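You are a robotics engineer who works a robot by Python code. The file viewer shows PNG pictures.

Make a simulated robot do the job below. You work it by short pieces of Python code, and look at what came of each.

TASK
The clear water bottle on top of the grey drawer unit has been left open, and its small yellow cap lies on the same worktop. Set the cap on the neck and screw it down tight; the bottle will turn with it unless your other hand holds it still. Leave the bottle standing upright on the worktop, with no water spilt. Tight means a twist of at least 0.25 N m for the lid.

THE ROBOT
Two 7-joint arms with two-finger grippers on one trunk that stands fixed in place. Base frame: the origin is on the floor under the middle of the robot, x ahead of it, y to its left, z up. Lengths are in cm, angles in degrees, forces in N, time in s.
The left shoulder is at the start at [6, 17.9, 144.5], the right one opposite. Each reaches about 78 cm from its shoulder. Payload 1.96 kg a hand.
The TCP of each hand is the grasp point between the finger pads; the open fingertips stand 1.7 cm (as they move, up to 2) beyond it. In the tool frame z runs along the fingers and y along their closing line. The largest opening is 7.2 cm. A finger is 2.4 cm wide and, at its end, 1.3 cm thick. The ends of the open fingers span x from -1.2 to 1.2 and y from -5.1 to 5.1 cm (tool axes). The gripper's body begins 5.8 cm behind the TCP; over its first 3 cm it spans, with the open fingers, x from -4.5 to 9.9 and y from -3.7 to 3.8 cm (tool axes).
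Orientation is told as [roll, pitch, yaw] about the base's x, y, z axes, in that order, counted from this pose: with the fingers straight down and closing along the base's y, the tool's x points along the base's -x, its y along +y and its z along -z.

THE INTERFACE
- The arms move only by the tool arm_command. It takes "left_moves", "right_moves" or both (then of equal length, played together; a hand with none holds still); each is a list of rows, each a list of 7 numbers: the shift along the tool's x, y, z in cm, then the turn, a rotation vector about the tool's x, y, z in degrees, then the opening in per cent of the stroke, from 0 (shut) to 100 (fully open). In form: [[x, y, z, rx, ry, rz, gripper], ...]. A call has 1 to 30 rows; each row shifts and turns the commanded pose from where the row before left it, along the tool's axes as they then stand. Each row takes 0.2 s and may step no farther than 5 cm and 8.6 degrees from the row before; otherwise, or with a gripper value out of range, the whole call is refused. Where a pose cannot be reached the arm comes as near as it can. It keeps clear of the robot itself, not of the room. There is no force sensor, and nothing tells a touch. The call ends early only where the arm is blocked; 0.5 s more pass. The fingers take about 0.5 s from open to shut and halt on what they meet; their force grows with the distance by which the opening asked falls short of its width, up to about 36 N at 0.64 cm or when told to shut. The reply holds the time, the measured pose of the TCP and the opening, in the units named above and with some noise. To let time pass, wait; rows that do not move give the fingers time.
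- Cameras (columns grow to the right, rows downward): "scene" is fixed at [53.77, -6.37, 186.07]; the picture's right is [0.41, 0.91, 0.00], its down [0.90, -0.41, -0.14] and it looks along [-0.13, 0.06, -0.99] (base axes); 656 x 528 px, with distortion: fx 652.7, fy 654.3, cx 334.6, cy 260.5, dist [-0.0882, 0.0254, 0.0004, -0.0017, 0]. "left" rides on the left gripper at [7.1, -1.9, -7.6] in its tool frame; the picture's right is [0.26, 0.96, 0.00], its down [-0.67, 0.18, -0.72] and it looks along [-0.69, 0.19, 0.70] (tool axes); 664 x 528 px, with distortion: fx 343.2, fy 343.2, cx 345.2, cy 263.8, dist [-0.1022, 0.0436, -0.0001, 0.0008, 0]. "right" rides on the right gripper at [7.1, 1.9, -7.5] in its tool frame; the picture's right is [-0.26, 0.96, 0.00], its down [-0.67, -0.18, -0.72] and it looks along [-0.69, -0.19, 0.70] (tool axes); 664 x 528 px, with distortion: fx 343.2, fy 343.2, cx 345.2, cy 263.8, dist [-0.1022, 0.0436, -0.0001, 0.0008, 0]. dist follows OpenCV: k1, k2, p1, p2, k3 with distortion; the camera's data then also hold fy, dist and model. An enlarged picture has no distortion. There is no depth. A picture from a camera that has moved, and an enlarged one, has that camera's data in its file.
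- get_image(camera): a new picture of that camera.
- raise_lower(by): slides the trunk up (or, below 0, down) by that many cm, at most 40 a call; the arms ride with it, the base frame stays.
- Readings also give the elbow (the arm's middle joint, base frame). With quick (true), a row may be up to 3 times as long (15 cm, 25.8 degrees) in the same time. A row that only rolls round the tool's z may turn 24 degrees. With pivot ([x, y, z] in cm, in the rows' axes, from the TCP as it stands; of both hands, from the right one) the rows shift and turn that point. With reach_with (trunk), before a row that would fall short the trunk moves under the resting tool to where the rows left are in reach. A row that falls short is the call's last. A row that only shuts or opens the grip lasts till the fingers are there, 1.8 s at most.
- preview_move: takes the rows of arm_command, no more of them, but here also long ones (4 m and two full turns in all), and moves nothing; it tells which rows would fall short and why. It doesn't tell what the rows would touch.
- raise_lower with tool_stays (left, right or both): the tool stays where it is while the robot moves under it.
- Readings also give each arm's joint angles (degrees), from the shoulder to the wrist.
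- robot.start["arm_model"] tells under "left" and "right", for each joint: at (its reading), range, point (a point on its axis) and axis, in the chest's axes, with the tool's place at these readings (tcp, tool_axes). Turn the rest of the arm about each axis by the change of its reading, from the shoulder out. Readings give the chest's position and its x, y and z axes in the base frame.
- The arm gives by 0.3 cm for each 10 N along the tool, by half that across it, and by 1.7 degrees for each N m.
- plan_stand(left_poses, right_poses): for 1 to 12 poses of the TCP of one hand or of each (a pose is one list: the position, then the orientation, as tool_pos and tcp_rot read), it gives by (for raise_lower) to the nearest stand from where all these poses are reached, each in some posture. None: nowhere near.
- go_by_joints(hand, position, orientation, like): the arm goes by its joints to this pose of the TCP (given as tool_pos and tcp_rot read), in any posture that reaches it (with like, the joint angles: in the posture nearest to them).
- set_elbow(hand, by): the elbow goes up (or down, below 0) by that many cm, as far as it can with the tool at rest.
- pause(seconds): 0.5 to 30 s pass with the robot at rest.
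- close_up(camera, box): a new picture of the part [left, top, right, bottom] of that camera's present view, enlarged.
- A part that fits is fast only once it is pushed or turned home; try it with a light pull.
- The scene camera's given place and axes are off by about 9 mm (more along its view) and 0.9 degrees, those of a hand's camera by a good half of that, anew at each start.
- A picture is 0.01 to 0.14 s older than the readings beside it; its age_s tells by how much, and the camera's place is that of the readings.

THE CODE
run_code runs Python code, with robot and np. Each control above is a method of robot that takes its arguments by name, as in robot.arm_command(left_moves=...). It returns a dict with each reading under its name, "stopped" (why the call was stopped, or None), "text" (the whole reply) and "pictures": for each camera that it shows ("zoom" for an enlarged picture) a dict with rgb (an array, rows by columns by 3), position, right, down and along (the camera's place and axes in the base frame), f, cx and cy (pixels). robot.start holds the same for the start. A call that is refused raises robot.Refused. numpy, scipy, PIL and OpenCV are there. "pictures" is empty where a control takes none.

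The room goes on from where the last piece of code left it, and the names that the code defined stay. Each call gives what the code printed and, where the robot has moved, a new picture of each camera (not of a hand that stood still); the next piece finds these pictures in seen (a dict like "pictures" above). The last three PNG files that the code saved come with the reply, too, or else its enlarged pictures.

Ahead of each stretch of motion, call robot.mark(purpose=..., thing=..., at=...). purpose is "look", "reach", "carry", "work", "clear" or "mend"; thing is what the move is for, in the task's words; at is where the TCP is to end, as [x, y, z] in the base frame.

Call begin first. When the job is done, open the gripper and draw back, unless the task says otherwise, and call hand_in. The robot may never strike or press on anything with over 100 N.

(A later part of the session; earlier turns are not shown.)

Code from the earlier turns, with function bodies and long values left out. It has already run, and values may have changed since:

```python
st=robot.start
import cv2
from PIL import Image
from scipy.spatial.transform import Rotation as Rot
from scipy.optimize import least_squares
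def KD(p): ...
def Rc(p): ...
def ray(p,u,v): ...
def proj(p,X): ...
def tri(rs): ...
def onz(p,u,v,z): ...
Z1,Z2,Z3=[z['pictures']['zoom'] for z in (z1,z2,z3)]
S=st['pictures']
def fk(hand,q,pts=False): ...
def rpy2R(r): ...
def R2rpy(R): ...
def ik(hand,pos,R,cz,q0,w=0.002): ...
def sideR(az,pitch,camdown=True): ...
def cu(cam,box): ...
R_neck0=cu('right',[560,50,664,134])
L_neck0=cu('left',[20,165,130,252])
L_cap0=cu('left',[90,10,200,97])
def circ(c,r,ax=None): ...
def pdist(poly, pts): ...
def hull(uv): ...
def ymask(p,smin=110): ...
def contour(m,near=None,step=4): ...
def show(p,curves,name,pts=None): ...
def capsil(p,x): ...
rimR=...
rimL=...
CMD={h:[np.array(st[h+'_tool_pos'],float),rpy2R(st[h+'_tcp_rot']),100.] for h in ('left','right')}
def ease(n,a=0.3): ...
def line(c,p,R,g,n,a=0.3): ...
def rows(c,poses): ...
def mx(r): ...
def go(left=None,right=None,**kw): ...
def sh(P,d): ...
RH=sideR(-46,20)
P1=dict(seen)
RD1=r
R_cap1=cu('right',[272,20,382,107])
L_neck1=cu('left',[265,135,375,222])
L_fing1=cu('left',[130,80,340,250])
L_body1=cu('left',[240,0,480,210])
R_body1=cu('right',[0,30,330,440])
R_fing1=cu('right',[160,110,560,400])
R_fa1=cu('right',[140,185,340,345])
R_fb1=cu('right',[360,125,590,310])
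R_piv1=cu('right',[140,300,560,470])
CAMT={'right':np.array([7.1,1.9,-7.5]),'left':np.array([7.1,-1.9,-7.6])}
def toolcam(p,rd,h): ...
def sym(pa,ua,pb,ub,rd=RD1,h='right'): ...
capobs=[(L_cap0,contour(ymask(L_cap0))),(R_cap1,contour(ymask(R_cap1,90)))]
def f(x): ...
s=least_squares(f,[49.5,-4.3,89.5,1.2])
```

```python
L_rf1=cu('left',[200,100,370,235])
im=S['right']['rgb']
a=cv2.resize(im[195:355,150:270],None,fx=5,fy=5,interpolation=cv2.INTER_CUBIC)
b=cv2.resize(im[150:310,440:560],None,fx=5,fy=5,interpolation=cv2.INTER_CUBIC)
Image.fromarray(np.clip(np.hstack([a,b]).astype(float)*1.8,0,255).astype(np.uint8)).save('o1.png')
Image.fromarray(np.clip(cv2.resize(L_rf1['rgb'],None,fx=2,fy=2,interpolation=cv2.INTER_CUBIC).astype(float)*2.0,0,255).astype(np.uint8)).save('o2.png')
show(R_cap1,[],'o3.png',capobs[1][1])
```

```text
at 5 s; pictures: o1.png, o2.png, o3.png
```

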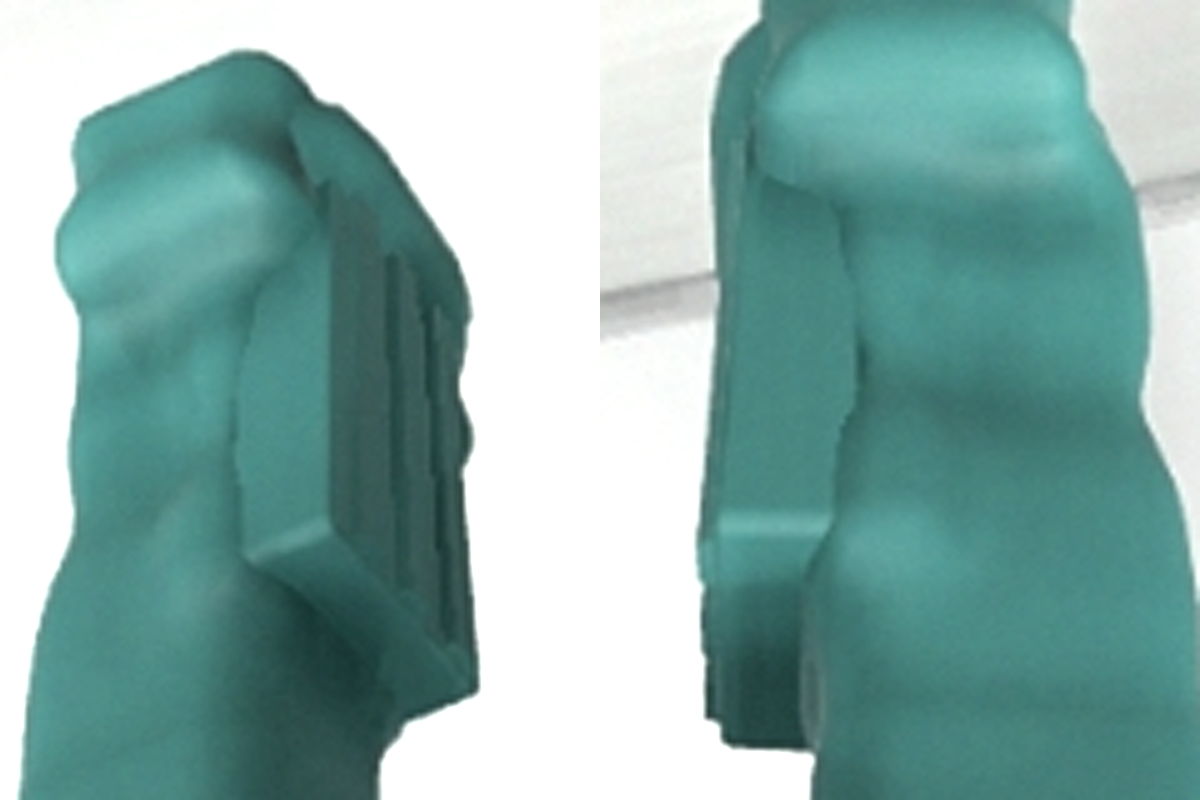

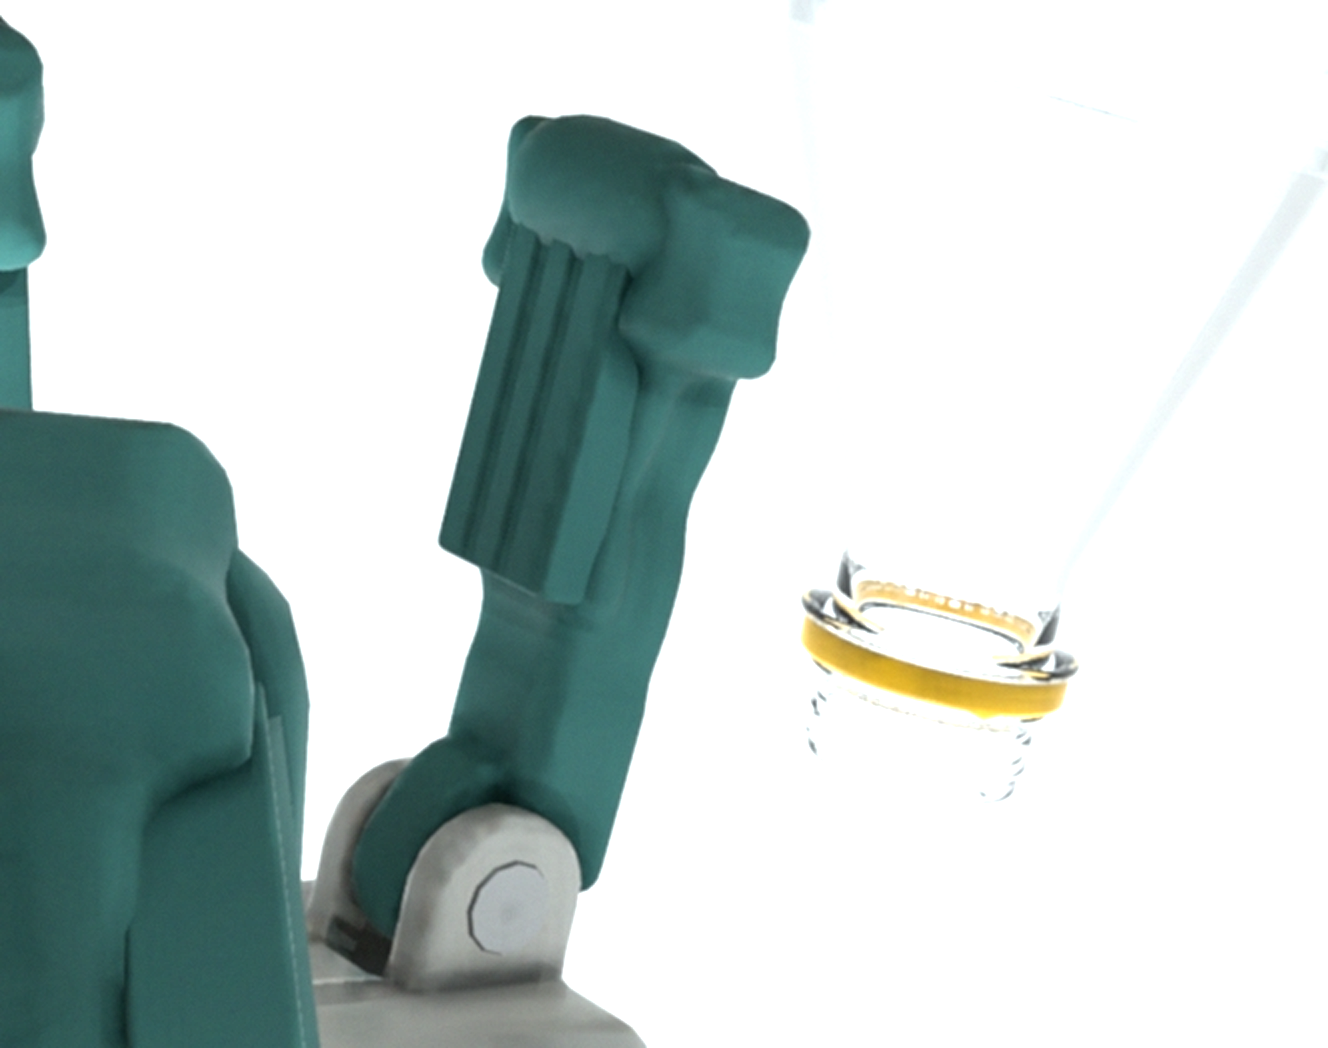

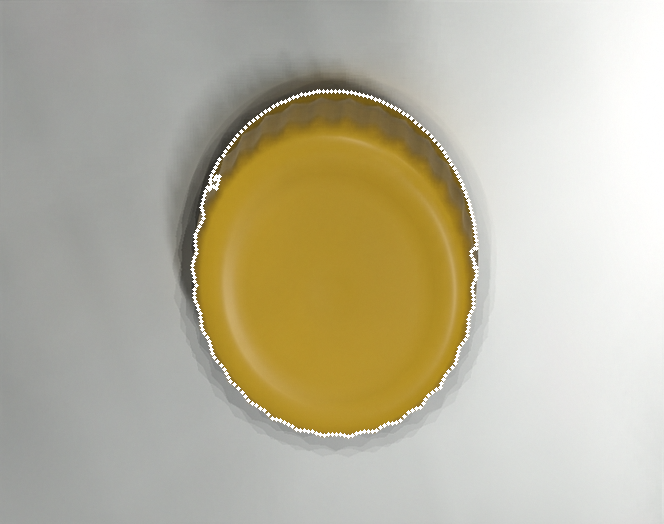

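```python
CAX={'right':np.array([[-0.261,0.965,0.0],[-0.673,-0.182,-0.717],[-0.692,-0.187,0.697]]).T,'left':np.array([[0.261,0.965,0.0],[-0.673,0.182,-0.717],[-0.692,0.187,0.697]]).T}
for h in CAX: CAX[h]=Rot.from_matrix(CAX[h]).as_matrix()
def poseof(rd,h,pics):
    # average of reading and picture data
    R=rpy2R(rd[h+'_tcp_rot']);t=np.array(rd[h+'_tool_pos'],float)
    Rs=[R]+[Rc(p)@CAX[h].T for p in pics]
    Rm=Rot.from_matrix(np.array(Rs)).mean().as_matrix()
    ts=[t]+[np.array(p['position'])-Rm@CAMT[h] for p in pics]
    return np.mean(ts,0),Rm,np.array(ts)
for rd,h,pics in((st,'right',[S['right'],Z3,R_neck0]),(st,'left',[S['left'],Z2,L_neck0,L_cap0]),(RD1,'right',[P1['right'],R_cap1,R_body1,R_fing1,R_fa1,R_fb1]),(RD1,'left',[P1['left'],L_neck1,L_fing1,L_body1,L_rf1])):
    t,R,ts=poseof(rd,h,pics);print(h,t,R2rpy(R));print(ts)
```

```text
right [ 47.602 -27.536 132.278] [ 0.057  0.143 -0.07 ]
[[ 47.7   -27.64  132.21 ]
 [ 47.569 -27.501 132.3  ]
 [ 47.569 -27.501 132.3  ]
 [ 47.569 -27.501 132.3  ]]
left [ 40.794  17.333 124.982] [-0.128  0.207  0.007]
[[ 40.8    17.33  124.99 ]
 [ 40.792  17.334 124.98 ]
 [ 40.792  17.334 124.98 ]
 [ 40.792  17.334 124.98 ]
 [ 40.792  17.334 124.98 ]]
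right [ 48.949  -4.521 104.059] [-0.246  0.202 90.   ]
[[ 49.05   -4.55  104.03 ]
 [ 48.932  -4.516 104.063]
 [ 48.932  -4.516 104.063]
 [ 48.932  -4.516 104.063]
 [ 48.932  -4.516 104.063]
 [ 48.932  -4.516 104.063]
 [ 48.932  -4.516 104.063]]
left [ 44.196   8.947 104.525] [ -0.782 -69.835 -45.15 ]
[[ 44.39    8.95  104.52 ]
 [ 44.158   8.947 104.526]
 [ 44.158   8.947 104.526]
 [ 44.158   8.947 104.526]
 [ 44.158   8.947 104.526]
 [ 44.158   8.947 104.526]]
at 5 s; pictures: none, as the robot has not moved
```

```python
def picpose(p,h):
    R=Rot.from_matrix(Rc(p)@CAX[h].T).as_matrix(); return np.array(p['position'])-R@CAMT[h],R
POSE={}
def addpose(key,h,rd,p):
    t,R=picpose(p,h); R2=rpy2R(rd[h+'_tcp_rot'])
    POSE[key]=(h,0.6*t+0.4*np.array(rd[h+'_tool_pos']),Rot.from_matrix(np.array([R,R2])).mean().as_matrix())
addpose('R0','right',st,Z3);addpose('L0','left',st,Z2);addpose('R1','right',RD1,R_cap1);addpose('L1','left',RD1,L_rf1)
class BA:
    def __init__(s): s.v={};s.pr={};s.terms={}
    def var(s,k,x,sig=None):
        s.v[k]=np.atleast_1d(np.array(x,float))
        if sig is not None: s.pr[k]=(s.v[k].copy(),np.array(sig,float))
    def res(s,V,names=None):
        out=[(V[k]-m)/g for k,(m,g) in s.pr.items()]
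        return np.concatenate(out+[np.ravel(f(V)) for f in s.terms.values()])
    def solve(s):
        ks=list(s.v);ix=np.cumsum([0]+[len(s.v[k]) for k in ks])
        un=lambda x:{k:x[ix[i]:ix[i+1]] for i,k in enumerate(ks)}
        x0=np.concatenate([s.v[k] for k in ks])
        r=least_squares(lambda d:s.res(un(x0+d)),x0*0,jac=lambda d:jac(lambda e:s.res(un(x0+e)),d),loss='soft_l1',f_scale=2,max_nfev=25,ftol=1e-5)
        s.v=un(x0+r.x);C=np.linalg.pinv(r.jac.T@r.jac);s.sd=un(np.sqrt(np.diag(C)))
    def report(s):
        for k in s.v: print(k,s.v[k],'+-',s.sd[k])
        print({k:round(float(np.sqrt(np.mean(np.ravel(f(s.v))**2))),1) for k,f in s.terms.items()})
def jac(f,x,e=1e-3):
    f0=f(x);return np.array([(f(x+e*d)-f0)/e for d in np.eye(len(x))]).T
def rv(d): return Rot.from_rotvec(np.radians(d)).as_matrix()
def tool(V,key):
    h,t,R=POSE[key];d=V['p'+key];return t+d[:3],rv(d[3:])@R
def camtool(V,h,p):
    d=V['c'+h];q=dict(p);q['position']=CAMT[h]+d[:3];M=rv(d[3:])@CAX[h];q['right'],q['down'],q['along']=M.T;return q
def cam(V,key,p):
    if key=='S':
        d=V['cS'];q=dict(p);q['position']=np.array(p['position'])+d[:3];q['right'],q['down'],q['along']=(rv(d[3:])@Rc(p)).T;return q
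    t,R=tool(V,key);q=camtool(V,POSE[key][0],p)
    q['position']=t+R@q['position']
    for k in('right','down','along'):q[k]=R@q[k]
    return q
B=BA()
for h in('left','right'):B.var('c'+h,np.zeros(6),[.3]*3+[.35]*3)
B.var('cS',np.zeros(6),[.6,.6,1.2,.6,.6,.6])
for k in POSE:B.var('p'+k,np.zeros(6),[.06]*3+[.1]*3)
B.var('A',[.8,2.55,-1.9]);B.var('Bf',[.8,2.9,1.2]);B.var('C',[.8,3.0,-1.9]);B.var('P',[1.1,2.7,-5.2]);B.var('d72',[10.])
def fp(V,name,sx,sy,ang=0.):
    X=V[name].copy();P=V['P'];a=np.radians(ang);y,z=X[1]-P[1],X[2]-P[2]
    X[1]=P[1]+y*np.cos(a)+z*np.sin(a);X[2]=P[2]-y*np.sin(a)+z*np.cos(a);return X*np.array([sx,sy,1])
def fterm(nm,h,p,obs,ang=None,sig=3):
    B.terms[nm]=lambda V:(proj(camtool(V,h,p),[fp(V,n,sx,sy,V[ang][0] if ang else 0) for n,sx,sy,_ in obs])-np.array([o[3] for o in obs]))/sig
fterm('fa','right',R_fa1,[('A',1,-1,(328,358)),('A',-1,-1,(414,472)),('Bf',1,-1,(360,122)),('C',1,-1,(268,370))])
fterm('fb','right',R_fb1,[('A',1,1,(217,375)),('A',-1,1,(229,497)),('Bf',1,1,(197,160)),('C',1,1,(278,368))])
fterm('fp','right',R_piv1,[('P',1,-1,(84,330)),('P',1,1,(534,283))],sig=2)
fterm('f0','right',S['right'],[('A',1,-1,(215.8,300.2)),('A',-1,-1,(245.2,333)),('C',1,-1,(198.6,305.2)),('Bf',1,-1,(215.4,231)),('A',1,1,(463,253.6)),('A',-1,1,(464.4,298.8)),('C',1,1,(486,252.6)),('Bf',1,1,(469,176.6))],'d72',1.2)
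obsL=[('A',1,-1,(440,543)),('A',-1,-1,(543,594)),('C',-1,-1,(578,602)),('Bf',-1,-1,(627,268)),('Bf',1,-1,(512,222)),('P',-1,-1,(510,910))]
def t_(V):
    t,R=tool(V,'R1');return (proj(cam(V,'L1',L_rf1),[t+R@fp(V,n,sx,sy) for n,sx,sy,_ in obsL])-(np.array([o[3] for o in obsL])-.5)/2)/2.5
B.terms['fL']=t_
B.var('bot',[57.4,-4.7]);B.var('rim',[108.7,1.28]);B.var('fl',[107.2,1.62]);B.var('lab',[98.3,3.2]);B.var('cap',[49.7,-4.8,88.8,1.55,1.1])
def cterm(nm,key,p,var,pts,sig=2,ctr='bot'):
    B.terms[nm]=lambda V:pdist(proj(cam(V,key,p),circ([*V[ctr],V[var][0]],V[var][1])),pts)/sig
cterm('rimR0','R0',R_neck0,'rim',rimR,3);cterm('rimL0','L0',L_neck0,'rim',rimL,3)
cterm('rimL1','L1',L_neck1,'rim',[(232,365),(260,385),(300,399),(340,407),(375,406),(392,398)],3)
cterm('flR0','R0',R_neck0,'fl',[(178,325),(185,290),(215,240),(270,190),(330,162),(370,156),(405,168),(190,365),(215,382)],3)
cterm('flL0','L0',L_neck0,'fl',[(197,165),(215,151),(250,145),(300,155),(350,180),(395,220),(418,260),(410,290)],3)
cterm('flL1','L1',L_neck1,'fl',[(223,244),(235,236),(445,297),(435,287),(330,300),(400,310)],3)
cterm('flR1','R1',R_body1,'fl',[(0,375),(40,380),(80,395),(108,418),(110,435)],3)
cterm('labR0','R0',Z3,'lab',[(197,268),(215,228),(250,185),(290,157),(330,139),(193,310)],3)
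cterm('labL1','L1',L_body1,'lab',[(197,161),(240,168),(290,183),(340,202),(388,221)],2)
cterm('labR1','R1',R_body1,'lab',[(97,119),(130,109),(170,111),(215,130),(255,163),(280,200)],3)
cterm('rimS','S',Z1,'rim',[(352,339),(352,432),(305,385),(398,386)],3)
def capterm(nm,key,p,c,sig=3):
    c=c[::max(1,len(c)//24)]
    B.terms[nm]=lambda V:pdist(capsil(cam(V,key,p),V['cap']),c)/sig
capterm('capL0','L0',L_cap0,capobs[0][1]);capterm('capR1','R1',R_cap1,capobs[1][1]);capterm('capS','S',Z1,contour(ymask(Z1),near=(232,128)),2)
import time;t0=time.time();B.solve();B.report();print(time.time()-t0)
```

```text
cleft [-0.107  0.11  -0.026  0.106  0.024 -0.171] +- [0.165 0.142 0.176 0.218 0.193 0.256]
cright [-0.832 -0.017  0.39   0.215 -0.179  0.263] +- [0.066 0.043 0.177 0.137 0.199 0.183]
cS [ 0.     0.223 -0.28  -0.749 -0.055  0.375] +- [0.374 0.386 0.672 0.248 0.232 0.544]
pR0 [ 0.008 -0.036 -0.015 -0.054  0.007 -0.027] +- [0.057 0.061 0.058 0.097 0.096 0.099]
pL0 [-0.001 -0.013  0.013  0.002 -0.012 -0.016] +- [0.058 0.057 0.058 0.096 0.095 0.097]
pR1 [-0.029  0.047  0.001  0.017  0.     0.03 ] +- [0.054 0.06  0.057 0.098 0.097 0.1  ]
pL1 [ 0.021  0.003  0.002 -0.011  0.034 -0.001] +- [0.058 0.057 0.057 0.098 0.1   0.097]
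A [ 0.787  2.41  -1.971] +- [0.016 0.025 0.174]
Bf [0.809 2.747 0.93 ] +- [0.032 0.027 0.17 ]
C [ 0.799  2.871 -1.999] +- [0.035 0.033 0.175]
P [ 0.896  2.547 -4.981] +- [0.048 0.04  0.176]
d72 [9.959] +- [0.226]
bot [58.284 -5.135] +- [0.079 0.076]
rim [108.29    1.277] +- [0.172 0.01 ]
fl [106.694   1.649] +- [0.172 0.013]
lab [98.286  3.328] +- [0.164 0.046]
cap [49.943 -5.072 88.348  1.522  1.167] +- [0.066 0.089 0.253 0.012 0.077]
{'fa': 0.7, 'fb': 0.6, 'fp': 0.1, 'f0': 0.7, 'fL': 0.4, 'rimR0': 0.5, 'rimL0': 0.7, 'rimL1': 0.5, 'flR0': 0.3, 'flL0': 0.3, 'flL1': 0.7, 'flR1': 1.0, 'labR0': 0.9, 'labL1': 0.8, 'labR1': 0.7, 'rimS': 0.6, 'capL0': 0.6, 'capR1': 0.6, 'capS': 0.3}
9.759743213653564
at 5 s; pictures: none, as the robot has not moved
```

```python
robot.mark(purpose='reach',thing='yellow cap',at=[49.9,-5.1,89.3])
OFF={'right':np.array([0.15,0.06,0.05])}   # measured minus my running command
RD=rpy2R([0.2,-0.1,90])
R2=line(CMD['right'],np.array([49.92,-5.07,92.6])-OFF['right'],RD,62,6,0.4)
print(mx(rows(CMD['right'],R2)))
RD2=go(right=R2)
```

```text
(6, np.float64(2.67), np.float64(0.05))
t: 7.6
left_tool_pos: [44.38, 8.94, 104.52]
left_tcp_rot: [-0.7, -69.9, -45.4]
left_grip_width: 7.19
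left_joint angles: [50.9, 91.0, 31.1, 109.7, -75.3, -40.0, -26.9]
left_elbow: [24.39, 37.39, 136.98]
right_tool_pos: [50.09, -5.19, 92.49]
right_tcp_rot: [0.2, 0.1, 90.1]
right_grip_width: 4.49
right_joint angles: [-7.4, 91.7, 13.9, 59.4, -27.3, 31.8, -59.4]
right_elbow: [32.73, -13.88, 136.14]
right joints allow a turn about the tool's z of: [270.0, -120.0]
trunk travel left (down, up): [-95.8, 3.2]
chest position: [0.35, 0.13, 140.52]
chest axes: [[1.0, 0.0, -0.0023], [0.0, 1.0, -0.0008], [0.0023, 0.0008, 1.0]]
stopped None
left meas-cmd [0.035 0.121 0.18 ] [-0.096  0.242 -0.058]
right meas-cmd [ 0.32 -0.06 -0.06] [-0.2 -0.   0.1]
at 8 s; pictures: scene, right
```

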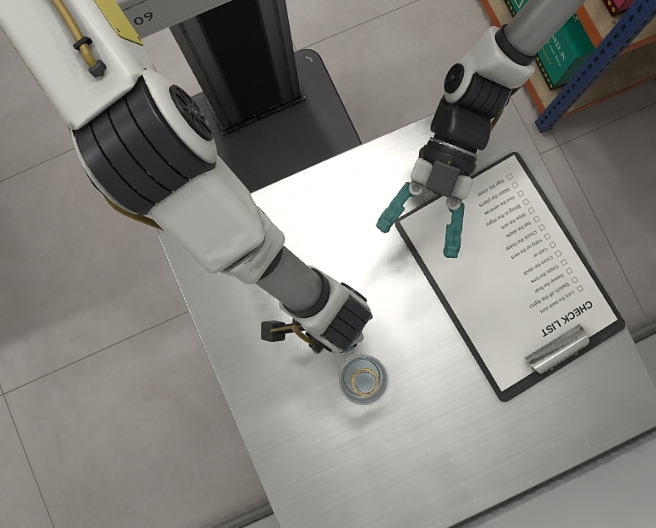

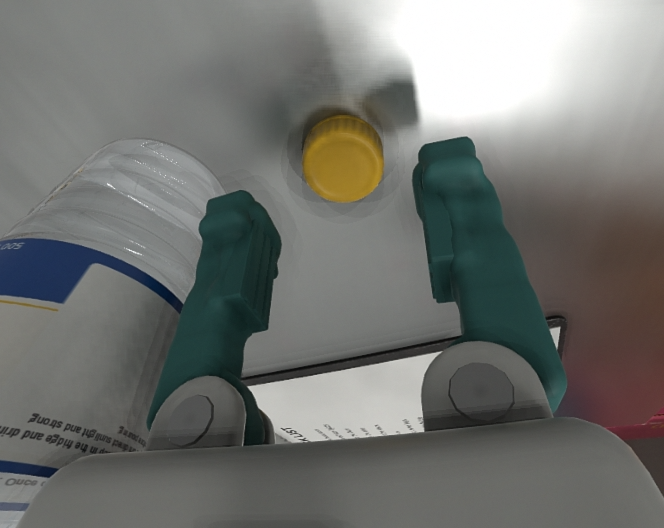

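```python
P2=dict(seen)
R_cap2=cu('right',[275,103,412,212])
L_v2=cu('left',[130,0,430,240])
addpose('R2','right',RD2,R_cap2);B.var('pR2',np.zeros(6),[.06]*3+[.1]*3)
print(POSE['R2'][1],picpose(R_cap2,'right')[0])
c2=contour(ymask(R_cap2,100))
B.var('cf',[0.12],[0.1])
def capsil2(p,x,cf):
    return hull(proj(p,np.r_[circ(x[:3],x[3]-cf*1.5),circ([x[0],x[1],x[2]-cf*0.35],x[3]-cf*0.45),circ([x[0],x[1],x[2]-cf*1.5],x[3]),circ([x[0],x[1],x[2]-x[4]],x[3])]))
def capterm(nm,key,p,c,sig=3):
    c=c[::max(1,len(c)//30)]
    B.terms[nm]=lambda V:pdist(capsil2(cam(V,key,p),V['cap'],V['cf'][0]),c)/sig
capterm('capL0','L0',L_cap0,capobs[0][1]);capterm('capR1','R1',R_cap1,capobs[1][1]);capterm('capS','S',Z1,contour(ymask(Z1),near=(232,128)),2);capterm('capR2','R2',R_cap2,c2)
B.solve();B.report()
V=B.v;t,R=tool(V,'R2');print('tool',t,'cap in tool',R.T@(V['cap'][:3]-t))
show(cam(V,'R2',R_cap2),[capsil2(cam(V,'R2',R_cap2),V['cap'],V['cf'][0])],'o1.png',c2[::4])
show(cam(V,'R2',P2['right']),[circ([*V['bot'],z],3.3) for z in (V['cap'][2]-V['cap'][4],89,91,93,95,98.3)],'o2.png')
Image.fromarray(L_v2['rgb']).save('o3.png')
```

```text
[50.061 -5.216 92.523] [50.041 -5.233 92.545]
cleft [-0.052  0.085  0.05   0.164 -0.067 -0.165] +- [0.162 0.139 0.174 0.208 0.184 0.253]
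cright [-0.886 -0.023  0.447  0.214 -0.059  0.32 ] +- [0.062 0.042 0.179 0.134 0.177 0.181]
cS [ 0.191  0.232 -1.164 -0.803  0.058  0.381] +- [0.364 0.383 0.668 0.246 0.226 0.546]
pR0 [ 0.017 -0.044 -0.011 -0.061 -0.009 -0.041] +- [0.057 0.062 0.058 0.097 0.095 0.1  ]
pL0 [-0.005 -0.014  0.015 -0.006 -0.022 -0.015] +- [0.058 0.056 0.058 0.095 0.095 0.096]
pR1 [-0.006 -0.027 -0.001 -0.041 -0.014  0.024] +- [0.045 0.049 0.05  0.097 0.093 0.1  ]
pL1 [ 0.026 -0.002  0.002 -0.009  0.032  0.002] +- [0.058 0.056 0.057 0.097 0.099 0.097]
A [ 0.781  2.394 -1.935] +- [0.016 0.025 0.175]
Bf [0.803 2.734 0.961] +- [0.032 0.027 0.172]
C [ 0.795  2.852 -1.965] +- [0.034 0.033 0.177]
P [ 0.894  2.527 -4.932] +- [0.047 0.039 0.178]
d72 [9.941] +- [0.226]
bot [58.283 -5.207] +- [0.07  0.068]
rim [108.26    1.275] +- [0.17 0.01]
fl [106.659   1.647] +- [0.169 0.013]
lab [98.251  3.321] +- [0.159 0.044]
cap [49.977 -5.164 88.712  1.497  1.776] +- [0.048 0.075 0.231 0.01  0.093]
pR2 [-0.034  0.108 -0.003  0.028  0.02   0.   ] +- [0.044 0.062 0.054 0.101 0.1   0.1  ]
cf [0.209] +- [0.069]
{'fa': 0.6, 'fb': 0.5, 'fp': 0.0, 'f0': 0.7, 'fL': 0.4, 'rimR0': 0.5, 'rimL0': 0.7, 'rimL1': 0.5, 'flR0': 0.3, 'flL0': 0.3, 'flL1': 0.7, 'flR1': 1.2, 'labR0': 0.9, 'labL1': 0.8, 'labR1': 0.8, 'rimS': 0.8, 'capL0': 0.9, 'capR1': 0.7, 'capS': 0.3, 'capR2': 2.4}
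tool [50.027 -5.108 92.52 ] cap in tool [0.043 0.038 3.808]
at 8 s; pictures: o1.png, o2.png, o3.png
```

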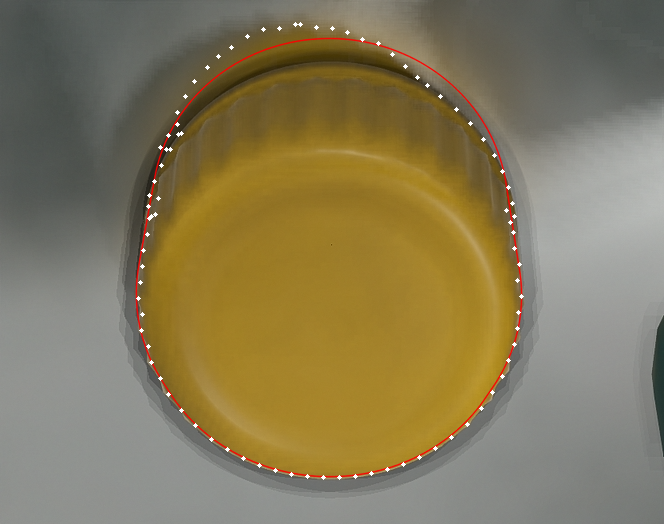

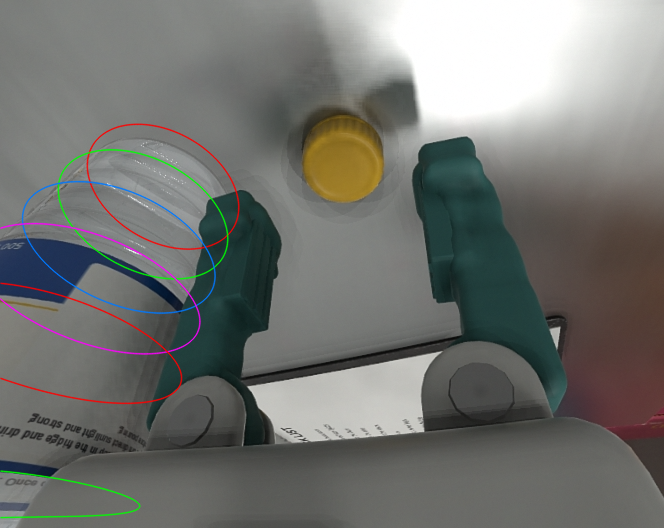

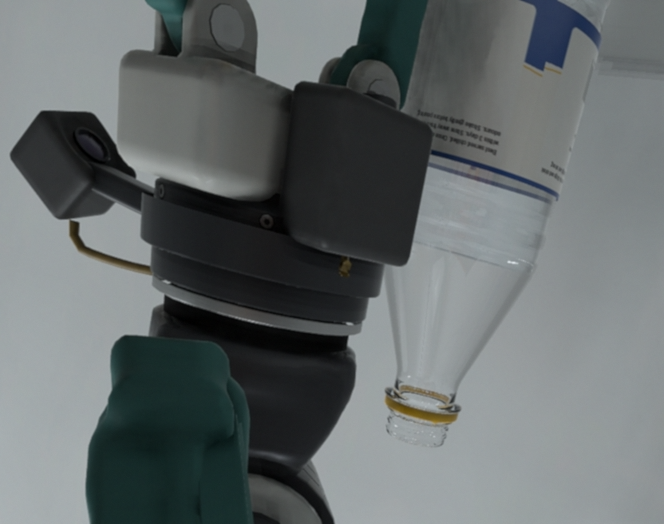

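```python
c2b=np.r_[c2[c2[:,1]>235][::8],[(161,155),(185,122),(220,93),(270,70),(330,62),(390,71),(440,96),(480,135),(503,175)]]
capterm('capR2','R2',R_cap2,c2b)
B.solve();B.report()
V=B.v;t,R=tool(V,'R2');print('tool',t,'cap in tool',R.T@(V['cap'][:3]-t),'table',V['cap'][2]-V['cap'][4])
t1,R1_=tool(V,'R1')
for uv,x in(((700,170),-1.1),((800,208),-1.1),((530,117),1.1),((590,116),0.3)):
    o,d=ray(cam(V,'L1',L_rf1),uv[0]/2,uv[1]/2);o=R1_.T@(o-t1);d=R1_.T@d;print('L tip',o+d*(x-o[0])/d[0])
for p,uv in((R_fb1,(335,37)),(R_fb1,(222,56)),(R_fa1,(207,63)),(R_fa1,(312,31))):
    o,d=ray(camtool(V,'right',p),*uv);print('R tip',o+d*(1.15-o[0])/d[0])
show(cam(V,'R2',R_cap2),[capsil2(cam(V,'R2',R_cap2),V['cap'],V['cf'][0])],'o1.png',c2b)
show(cam(V,'L1',L_body1),[circ([*V['bot'],z],3.25) for z in (93,95,98.3,101.3)],'o2.png')
show(cam(V,'R1',R_body1),[circ([*V['bot'],z],3.25) for z in (87.4,93,95,98.3,101.3)],'o3.png')
```

```text
cleft [-0.067  0.113 -0.01   0.123 -0.04  -0.187] +- [0.161 0.138 0.171 0.205 0.184 0.254]
cright [-0.84  -0.009  0.387  0.249 -0.168  0.313] +- [0.061 0.043 0.176 0.134 0.175 0.181]
cS [-0.044  0.201 -0.198 -0.756 -0.113  0.367] +- [0.367 0.383 0.637 0.243 0.225 0.542]
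pR0 [ 0.016 -0.041 -0.01  -0.054 -0.003 -0.037] +- [0.057 0.061 0.058 0.096 0.095 0.099]
pL0 [ 0.002 -0.014  0.02  -0.002 -0.024 -0.015] +- [0.058 0.056 0.058 0.095 0.095 0.096]
pR1 [ 0.002  0.013 -0.018 -0.013 -0.026  0.033] +- [0.045 0.046 0.05  0.094 0.094 0.1  ]
pL1 [ 0.026 -0.001 -0.003 -0.006  0.038  0.001] +- [0.058 0.056 0.056 0.097 0.1   0.097]
A [ 0.787  2.409 -1.978] +- [0.016 0.025 0.172]
Bf [0.808 2.747 0.925] +- [0.032 0.027 0.169]
C [ 0.799  2.869 -2.006] +- [0.034 0.033 0.174]
P [ 0.895  2.547 -4.986] +- [0.047 0.039 0.175]
d72 [9.959] +- [0.226]
bot [58.321 -5.166] +- [0.07  0.065]
rim [108.283   1.278] +- [0.167 0.01 ]
fl [106.685   1.65 ] +- [0.167 0.013]
lab [98.263  3.327] +- [0.157 0.045]
cap [49.994 -5.103 88.469  1.526  1.336] +- [0.049 0.07  0.224 0.009 0.075]
pR2 [-0.047  0.041  0.016  0.017  0.015  0.   ] +- [0.045 0.051 0.054 0.1   0.1   0.1  ]
cf [0.118] +- [0.06]
{'fa': 0.7, 'fb': 0.5, 'fp': 0.1, 'f0': 0.7, 'fL': 0.4, 'rimR0': 0.5, 'rimL0': 0.7, 'rimL1': 0.5, 'flR0': 0.3, 'flL0': 0.3, 'flL1': 0.7, 'flR1': 1.0, 'labR0': 0.9, 'labL1': 0.8, 'labR1': 0.8, 'rimS': 0.6, 'capL0': 0.6, 'capR1': 0.5, 'capS': 0.3, 'capR2': 0.5}
tool [50.013 -5.175 92.538] cap in tool [-0.086  0.006  4.069] table 87.13302518186957
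L tip [-1.1   -3.101  1.853]
L tip [-1.1   -4.316  1.713]
L tip [ 1.1   -2.978  1.81 ]
L tip [ 0.3   -2.989  1.984]
R tip [1.15  4.368 2.075]
R tip [1.15  3.268 2.257]
R tip [ 1.15  -4.591  2.087]
R tip [ 1.15  -3.412  2.206]
at 8 s; pictures: o1.png, o2.png, o3.png
```

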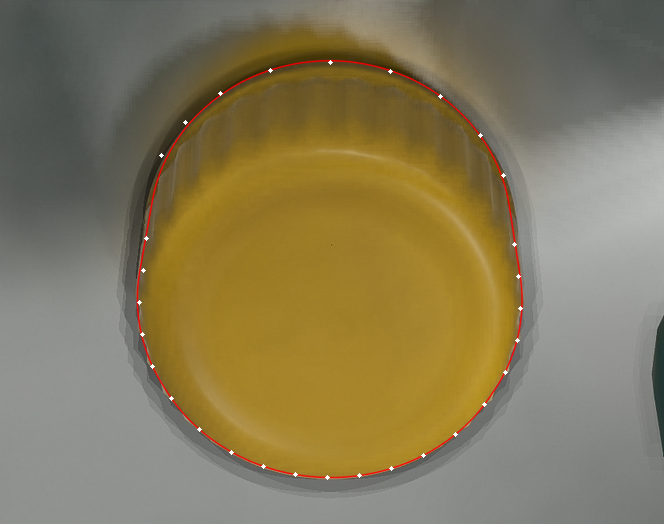

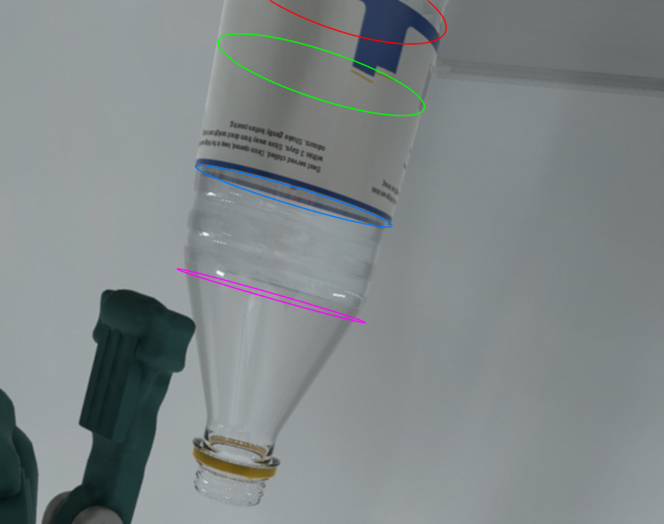

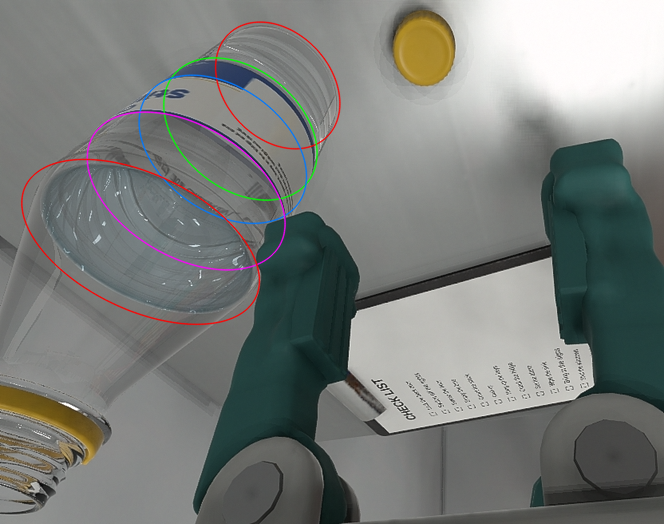

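```python
d=np.array([49.99,-5.10,89.32])-t
R3=line(CMD['right'],CMD['right'][0]+d,RD,55,4,0.5)
R3+=[[R3[-1][0],RD,0]]
RD3=go(right=R3)
```

```text
t: 9.4
left_tool_pos: [44.38, 8.94, 104.52]
left_tcp_rot: [-0.7, -69.9, -45.4]
left_grip_width: 7.19
left_joint angles: [50.9, 91.0, 31.1, 109.7, -75.3, -40.0, -26.9]
left_elbow: [24.39, 37.39, 136.98]
right_tool_pos: [49.99, -5.2, 89.33]
right_tcp_rot: [0.1, 0.1, 90.1]
right_grip_width: 3.19
right_joint angles: [-8.1, 99.3, 14.5, 50.3, -27.1, 33.0, -61.1]
right_elbow: [31.88, -13.31, 132.94]
right joints allow a turn about the tool's z of: [270.0, -120.0]
trunk travel left (down, up): [-95.0, 4.0]
chest position: [0.34, 0.13, 140.52]
chest axes: [[1.0, 0.0, -0.0022], [0.0, 1.0, -0.0007], [0.0022, 0.0007, 1.0]]
stopped None
left meas-cmd [0.035 0.121 0.18 ] [-0.096  0.242 -0.058]
right meas-cmd [ 0.243 -0.145 -0.002] [-0.2 -0.1  0.1]
at 9 s; pictures: scene, right
```

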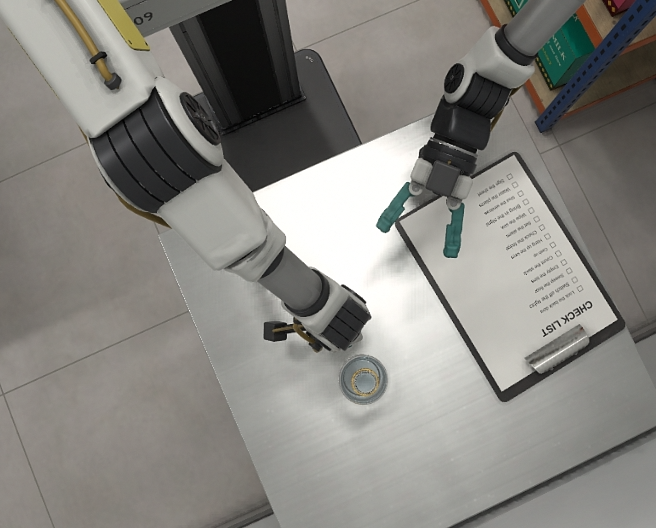

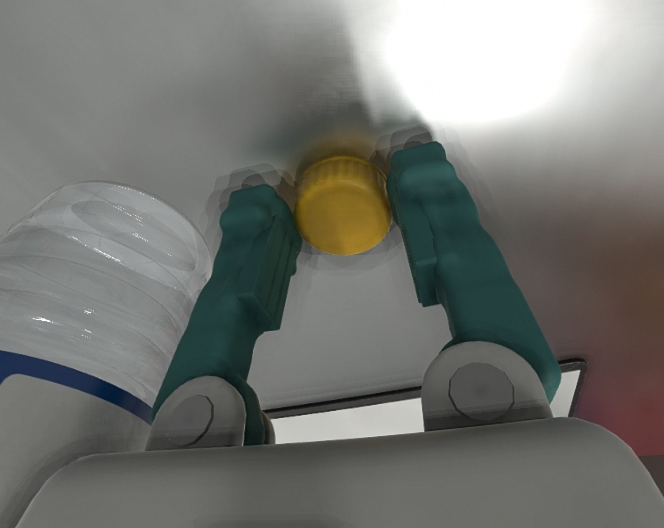

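```python
R_cap3=cu('right',[260,130,430,265])
def capfit(p,pts,x0=(0,0,.85,0,0),tilt=True):
    V=B.v;q=camtool(V,'right',p);r,h,cf=V['cap'][3],V['cap'][4],V['cf'][0]
    def sil(x):
        M=rv([x[3],x[4],0]);P=np.r_[circ([0,0,0],r-1.5*cf),circ([0,0,.35*cf],r-.45*cf),circ([0,0,1.5*cf],r),circ([0,0,h],r)]
        return hull(proj(q,P@M.T+x[:3]))
    f=lambda x:np.r_[pdist(sil(x),pts),x[3:]*(0.3 if tilt else 100)]
    s=least_squares(f,np.array(x0,float),jac=lambda x:jac(f,x),loss='soft_l1');return s.x,sil(s.x),np.std(s.fun)
q=camtool(B.v,'right',R_cap3);V=B.v
show(q,[circ([0,0,.85+.17],V['cap'][3]),circ([0,0,.85+V['cap'][4]],V['cap'][3])],'o1.png')
Image.fromarray(R_cap3['rgb']).save('o2.png')
```

```text
at 9 s; pictures: o1.png, o2.png
```

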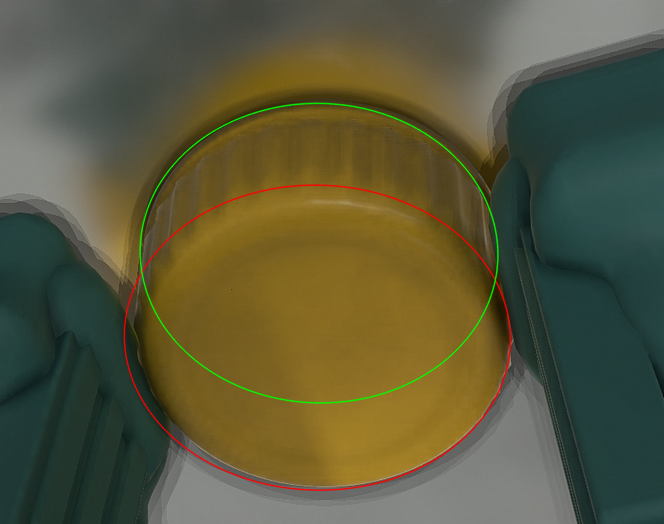

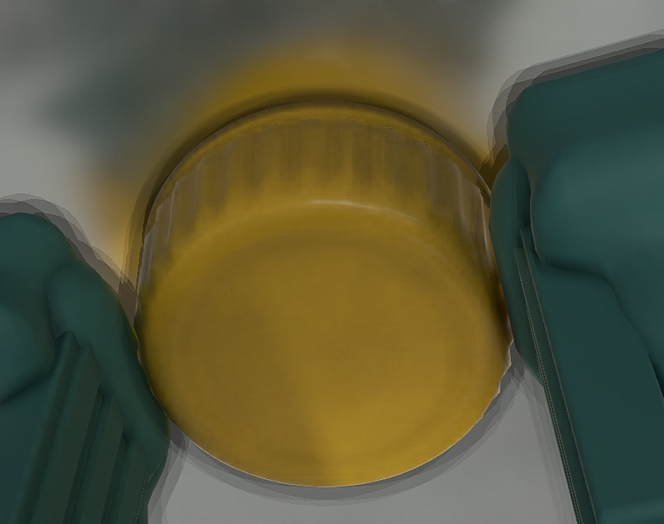

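```python
from scipy.interpolate import CubicSpline,PchipInterpolator
def spline(pts,n,a=0.3):
    pts=np.array(pts,float);u=np.r_[0,np.cumsum(np.linalg.norm(np.diff(pts,axis=0),axis=1))]
    return PchipInterpolator(u/u[-1],pts)(np.clip(ease(n,a),0,1))
OFF['right']=np.array([0.2,-0.03,0.0]);OFF['left']=POSE['L1'][1]-CMD['left'][0];print(OFF)
N=16
p0=CMD['right'][0]
W=[p0]+[np.array(w)-OFF['right'] for w in([49.8,-5.1,100],[50.2,-5.1,109],[53.4,-5.13,114.3],[58.3,-5.16,115.5])]
pp=spline(W,N,0.3)
yaw=np.r_[np.zeros(7),ease(9,0.25)]*55+90
R4=[[p,rpy2R([0.2,-0.1,0])@rpy2R([0,0,0]).T@rpy2R([0,0,0]) if False else RD@rv([0,0,-(y-90)]),0] for p,y in zip(pp,yaw)]
CB=np.array([*B.v['bot'],96.4]);HOLD=CB-0.8*RH[:,2]
L4=[list(CMD['left'])]*7+line(CMD['left'],HOLD-5*RH[:,2]-OFF['left'],RH,100,9,0.4)
for a,b,y in zip(R4,L4,yaw):print(a[0],round(y),b[0])
print(mx(rows(CMD['left'],L4)),mx(rows(CMD['right'],R4)))
ext=[[HOLD-OFF['left']+0.5*RH[:,2],RH,100]]
print(robot.preview_move(left_moves=rows(CMD['left'],L4+ext),right_moves=rows(CMD['right'],R4+R4[-1:]))['text'])
```

```text
{'right': array([ 0.2 , -0.03,  0.  ]), 'left': array([-0.092,  0.132,  0.182])}
[49.731 -5.056 89.733] 90 [ 44.345   8.819 104.34 ]
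[49.691 -5.058 90.896] 90 [ 44.345   8.819 104.34 ]
[49.647 -5.062 92.695] 90 [ 44.345   8.819 104.34 ]
[49.616 -5.066 94.941] 90 [ 44.345   8.819 104.34 ]
[49.602 -5.069 97.394] 90 [ 44.345   8.819 104.34 ]
[49.6   -5.07  99.858] 90 [ 44.345   8.819 104.34 ]
[ 49.628  -5.07  102.357] 90 [ 44.345   8.819 104.34 ]
[ 49.716  -5.07  104.881] 93 [ 44.691   8.476 104.134]
[ 49.862  -5.07  107.339] 99 [ 45.666   7.509 103.552]
[ 50.115  -5.071 109.677] 106 [ 47.086   6.101 102.704]
[ 51.185  -5.081 112.153] 114 [ 48.685   4.515 101.749]
[ 52.812  -5.097 114.049] 121 [ 50.286   2.927 100.793]
[ 54.541  -5.109 114.884] 129 [51.885  1.341 99.838]
[ 56.333  -5.12  115.348] 136 [53.305 -0.067 98.99 ]
[ 57.632  -5.127 115.489] 142 [54.28  -1.033 98.409]
[ 58.1   -5.13 115.5 ] 145 [54.626 -1.377 98.202]
(16, np.float64(2.45), np.float64(0.0)) (16, np.float64(2.7), np.float64(7.42))
every row is in reach
at 9 s; pictures: scene
```

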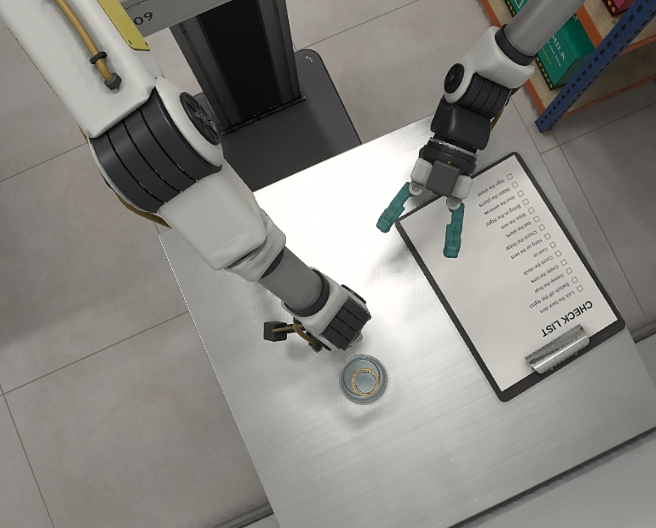

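```python
robot.mark(purpose='carry',thing='yellow cap to the bottle neck; left hand comes to the bottle',at=[58.3,-5.16,115.5])
RD4=go(L4,R4)
```

```text
t: 13.8
left_tool_pos: [54.57, -1.35, 98.29]
left_tcp_rot: [-0.6, -69.9, -45.4]
left_grip_width: 7.19
left_joint angles: [25.4, 108.5, 41.3, 72.9, -73.6, -32.8, -16.4]
left_elbow: [29.56, 26.11, 129.39]
right_tool_pos: [57.94, -5.17, 115.66]
right_tcp_rot: [-0.2, 0.2, 144.0]
right_grip_width: 3.19
right_joint angles: [-12.5, 62.4, 2.3, 62.9, -2.4, 54.3, -129.1]
right_elbow: [30.86, -12.08, 149.8]
left joints allow a turn about the tool's z of: [210.0, -150.0]
right joints allow a turn about the tool's z of: [310.0, -50.0]
trunk travel left (down, up): [-95.0, 4.0]
chest position: [0.38, 0.03, 140.34]
chest axes: [[1.0, 0.0, -0.0027], [0.0, 1.0, -0.0003], [0.0027, 0.0003, 1.0]]
stopped None
left meas-cmd [-0.056  0.027  0.088] [-0.072  0.217  0.036]
right meas-cmd [-0.16 -0.04  0.16] [-0.055 -0.478 -1.   ]
at 14 s; pictures: scene, right, left
```

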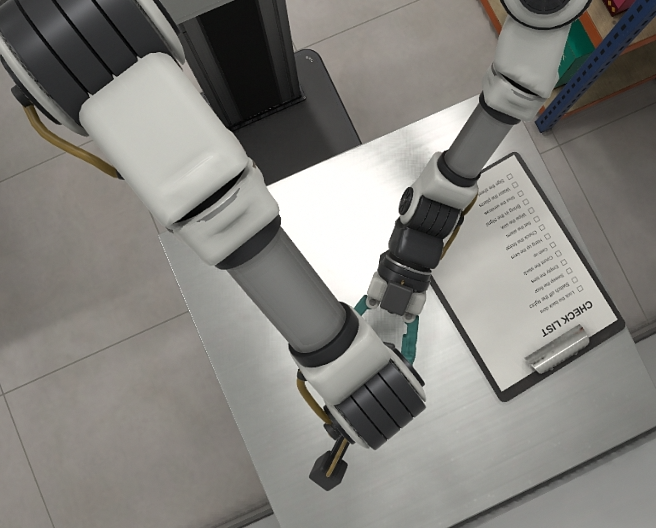

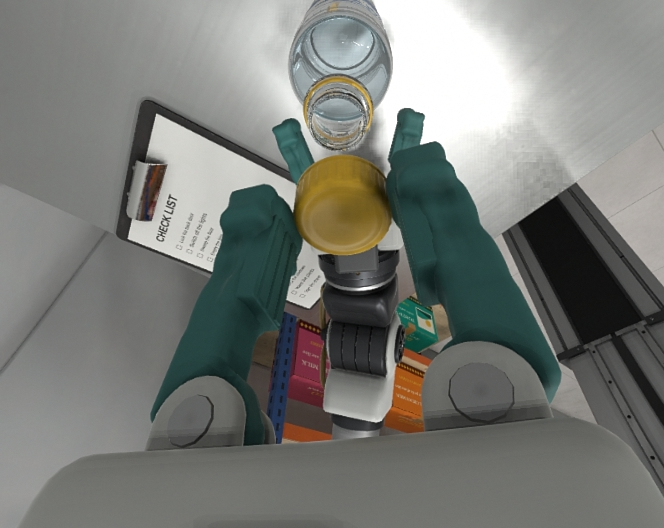

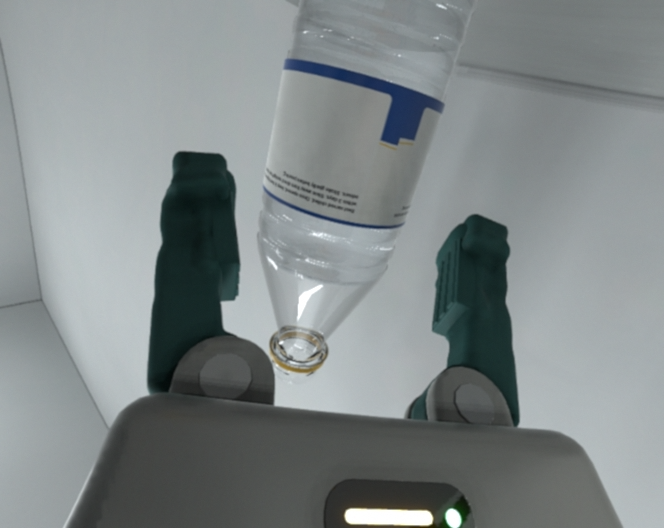

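```python
P4=dict(seen)
R_neck4=cu('right',[283,66,395,155])
L_lab4=cu('left',[230,40,480,250])
L_fa4=cu('left',[135,145,335,420])
```

```text
at 14 s; pictures: 062_zoom.png, 063_zoom.png, 064_zoom.png
```

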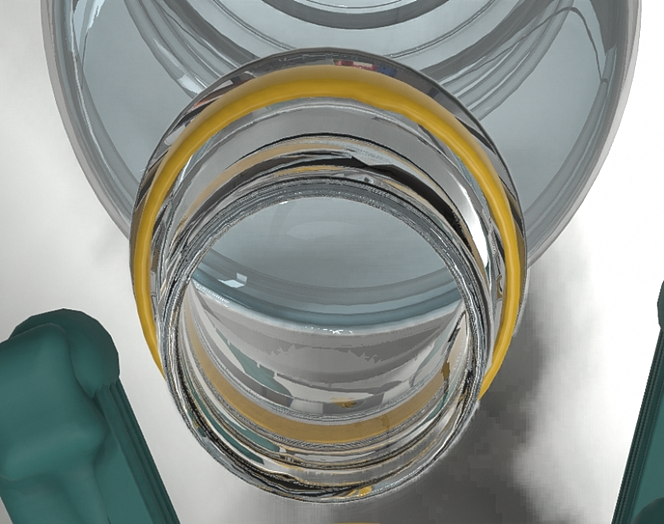

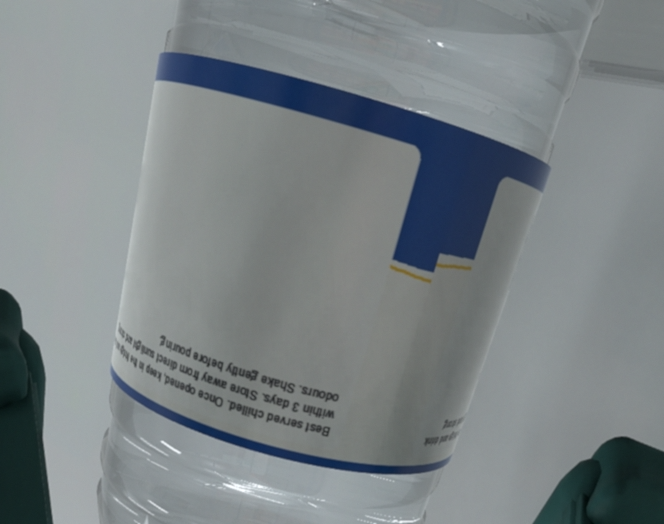

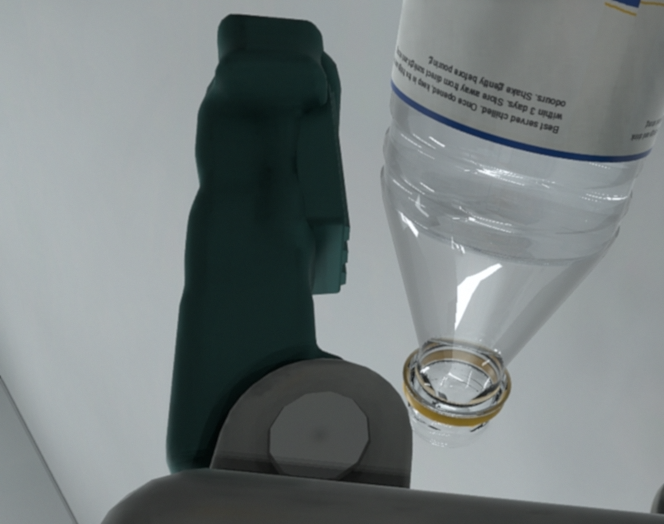

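```python
L_fb4=cu('left',[380,205,580,435])
R_lf4=cu('right',[250,10,450,190])
L_neck4=cu('left',[245,305,355,392])
```

```text
at 14 s; pictures: 065_zoom.png, 066_zoom.png, 067_zoom.png
```

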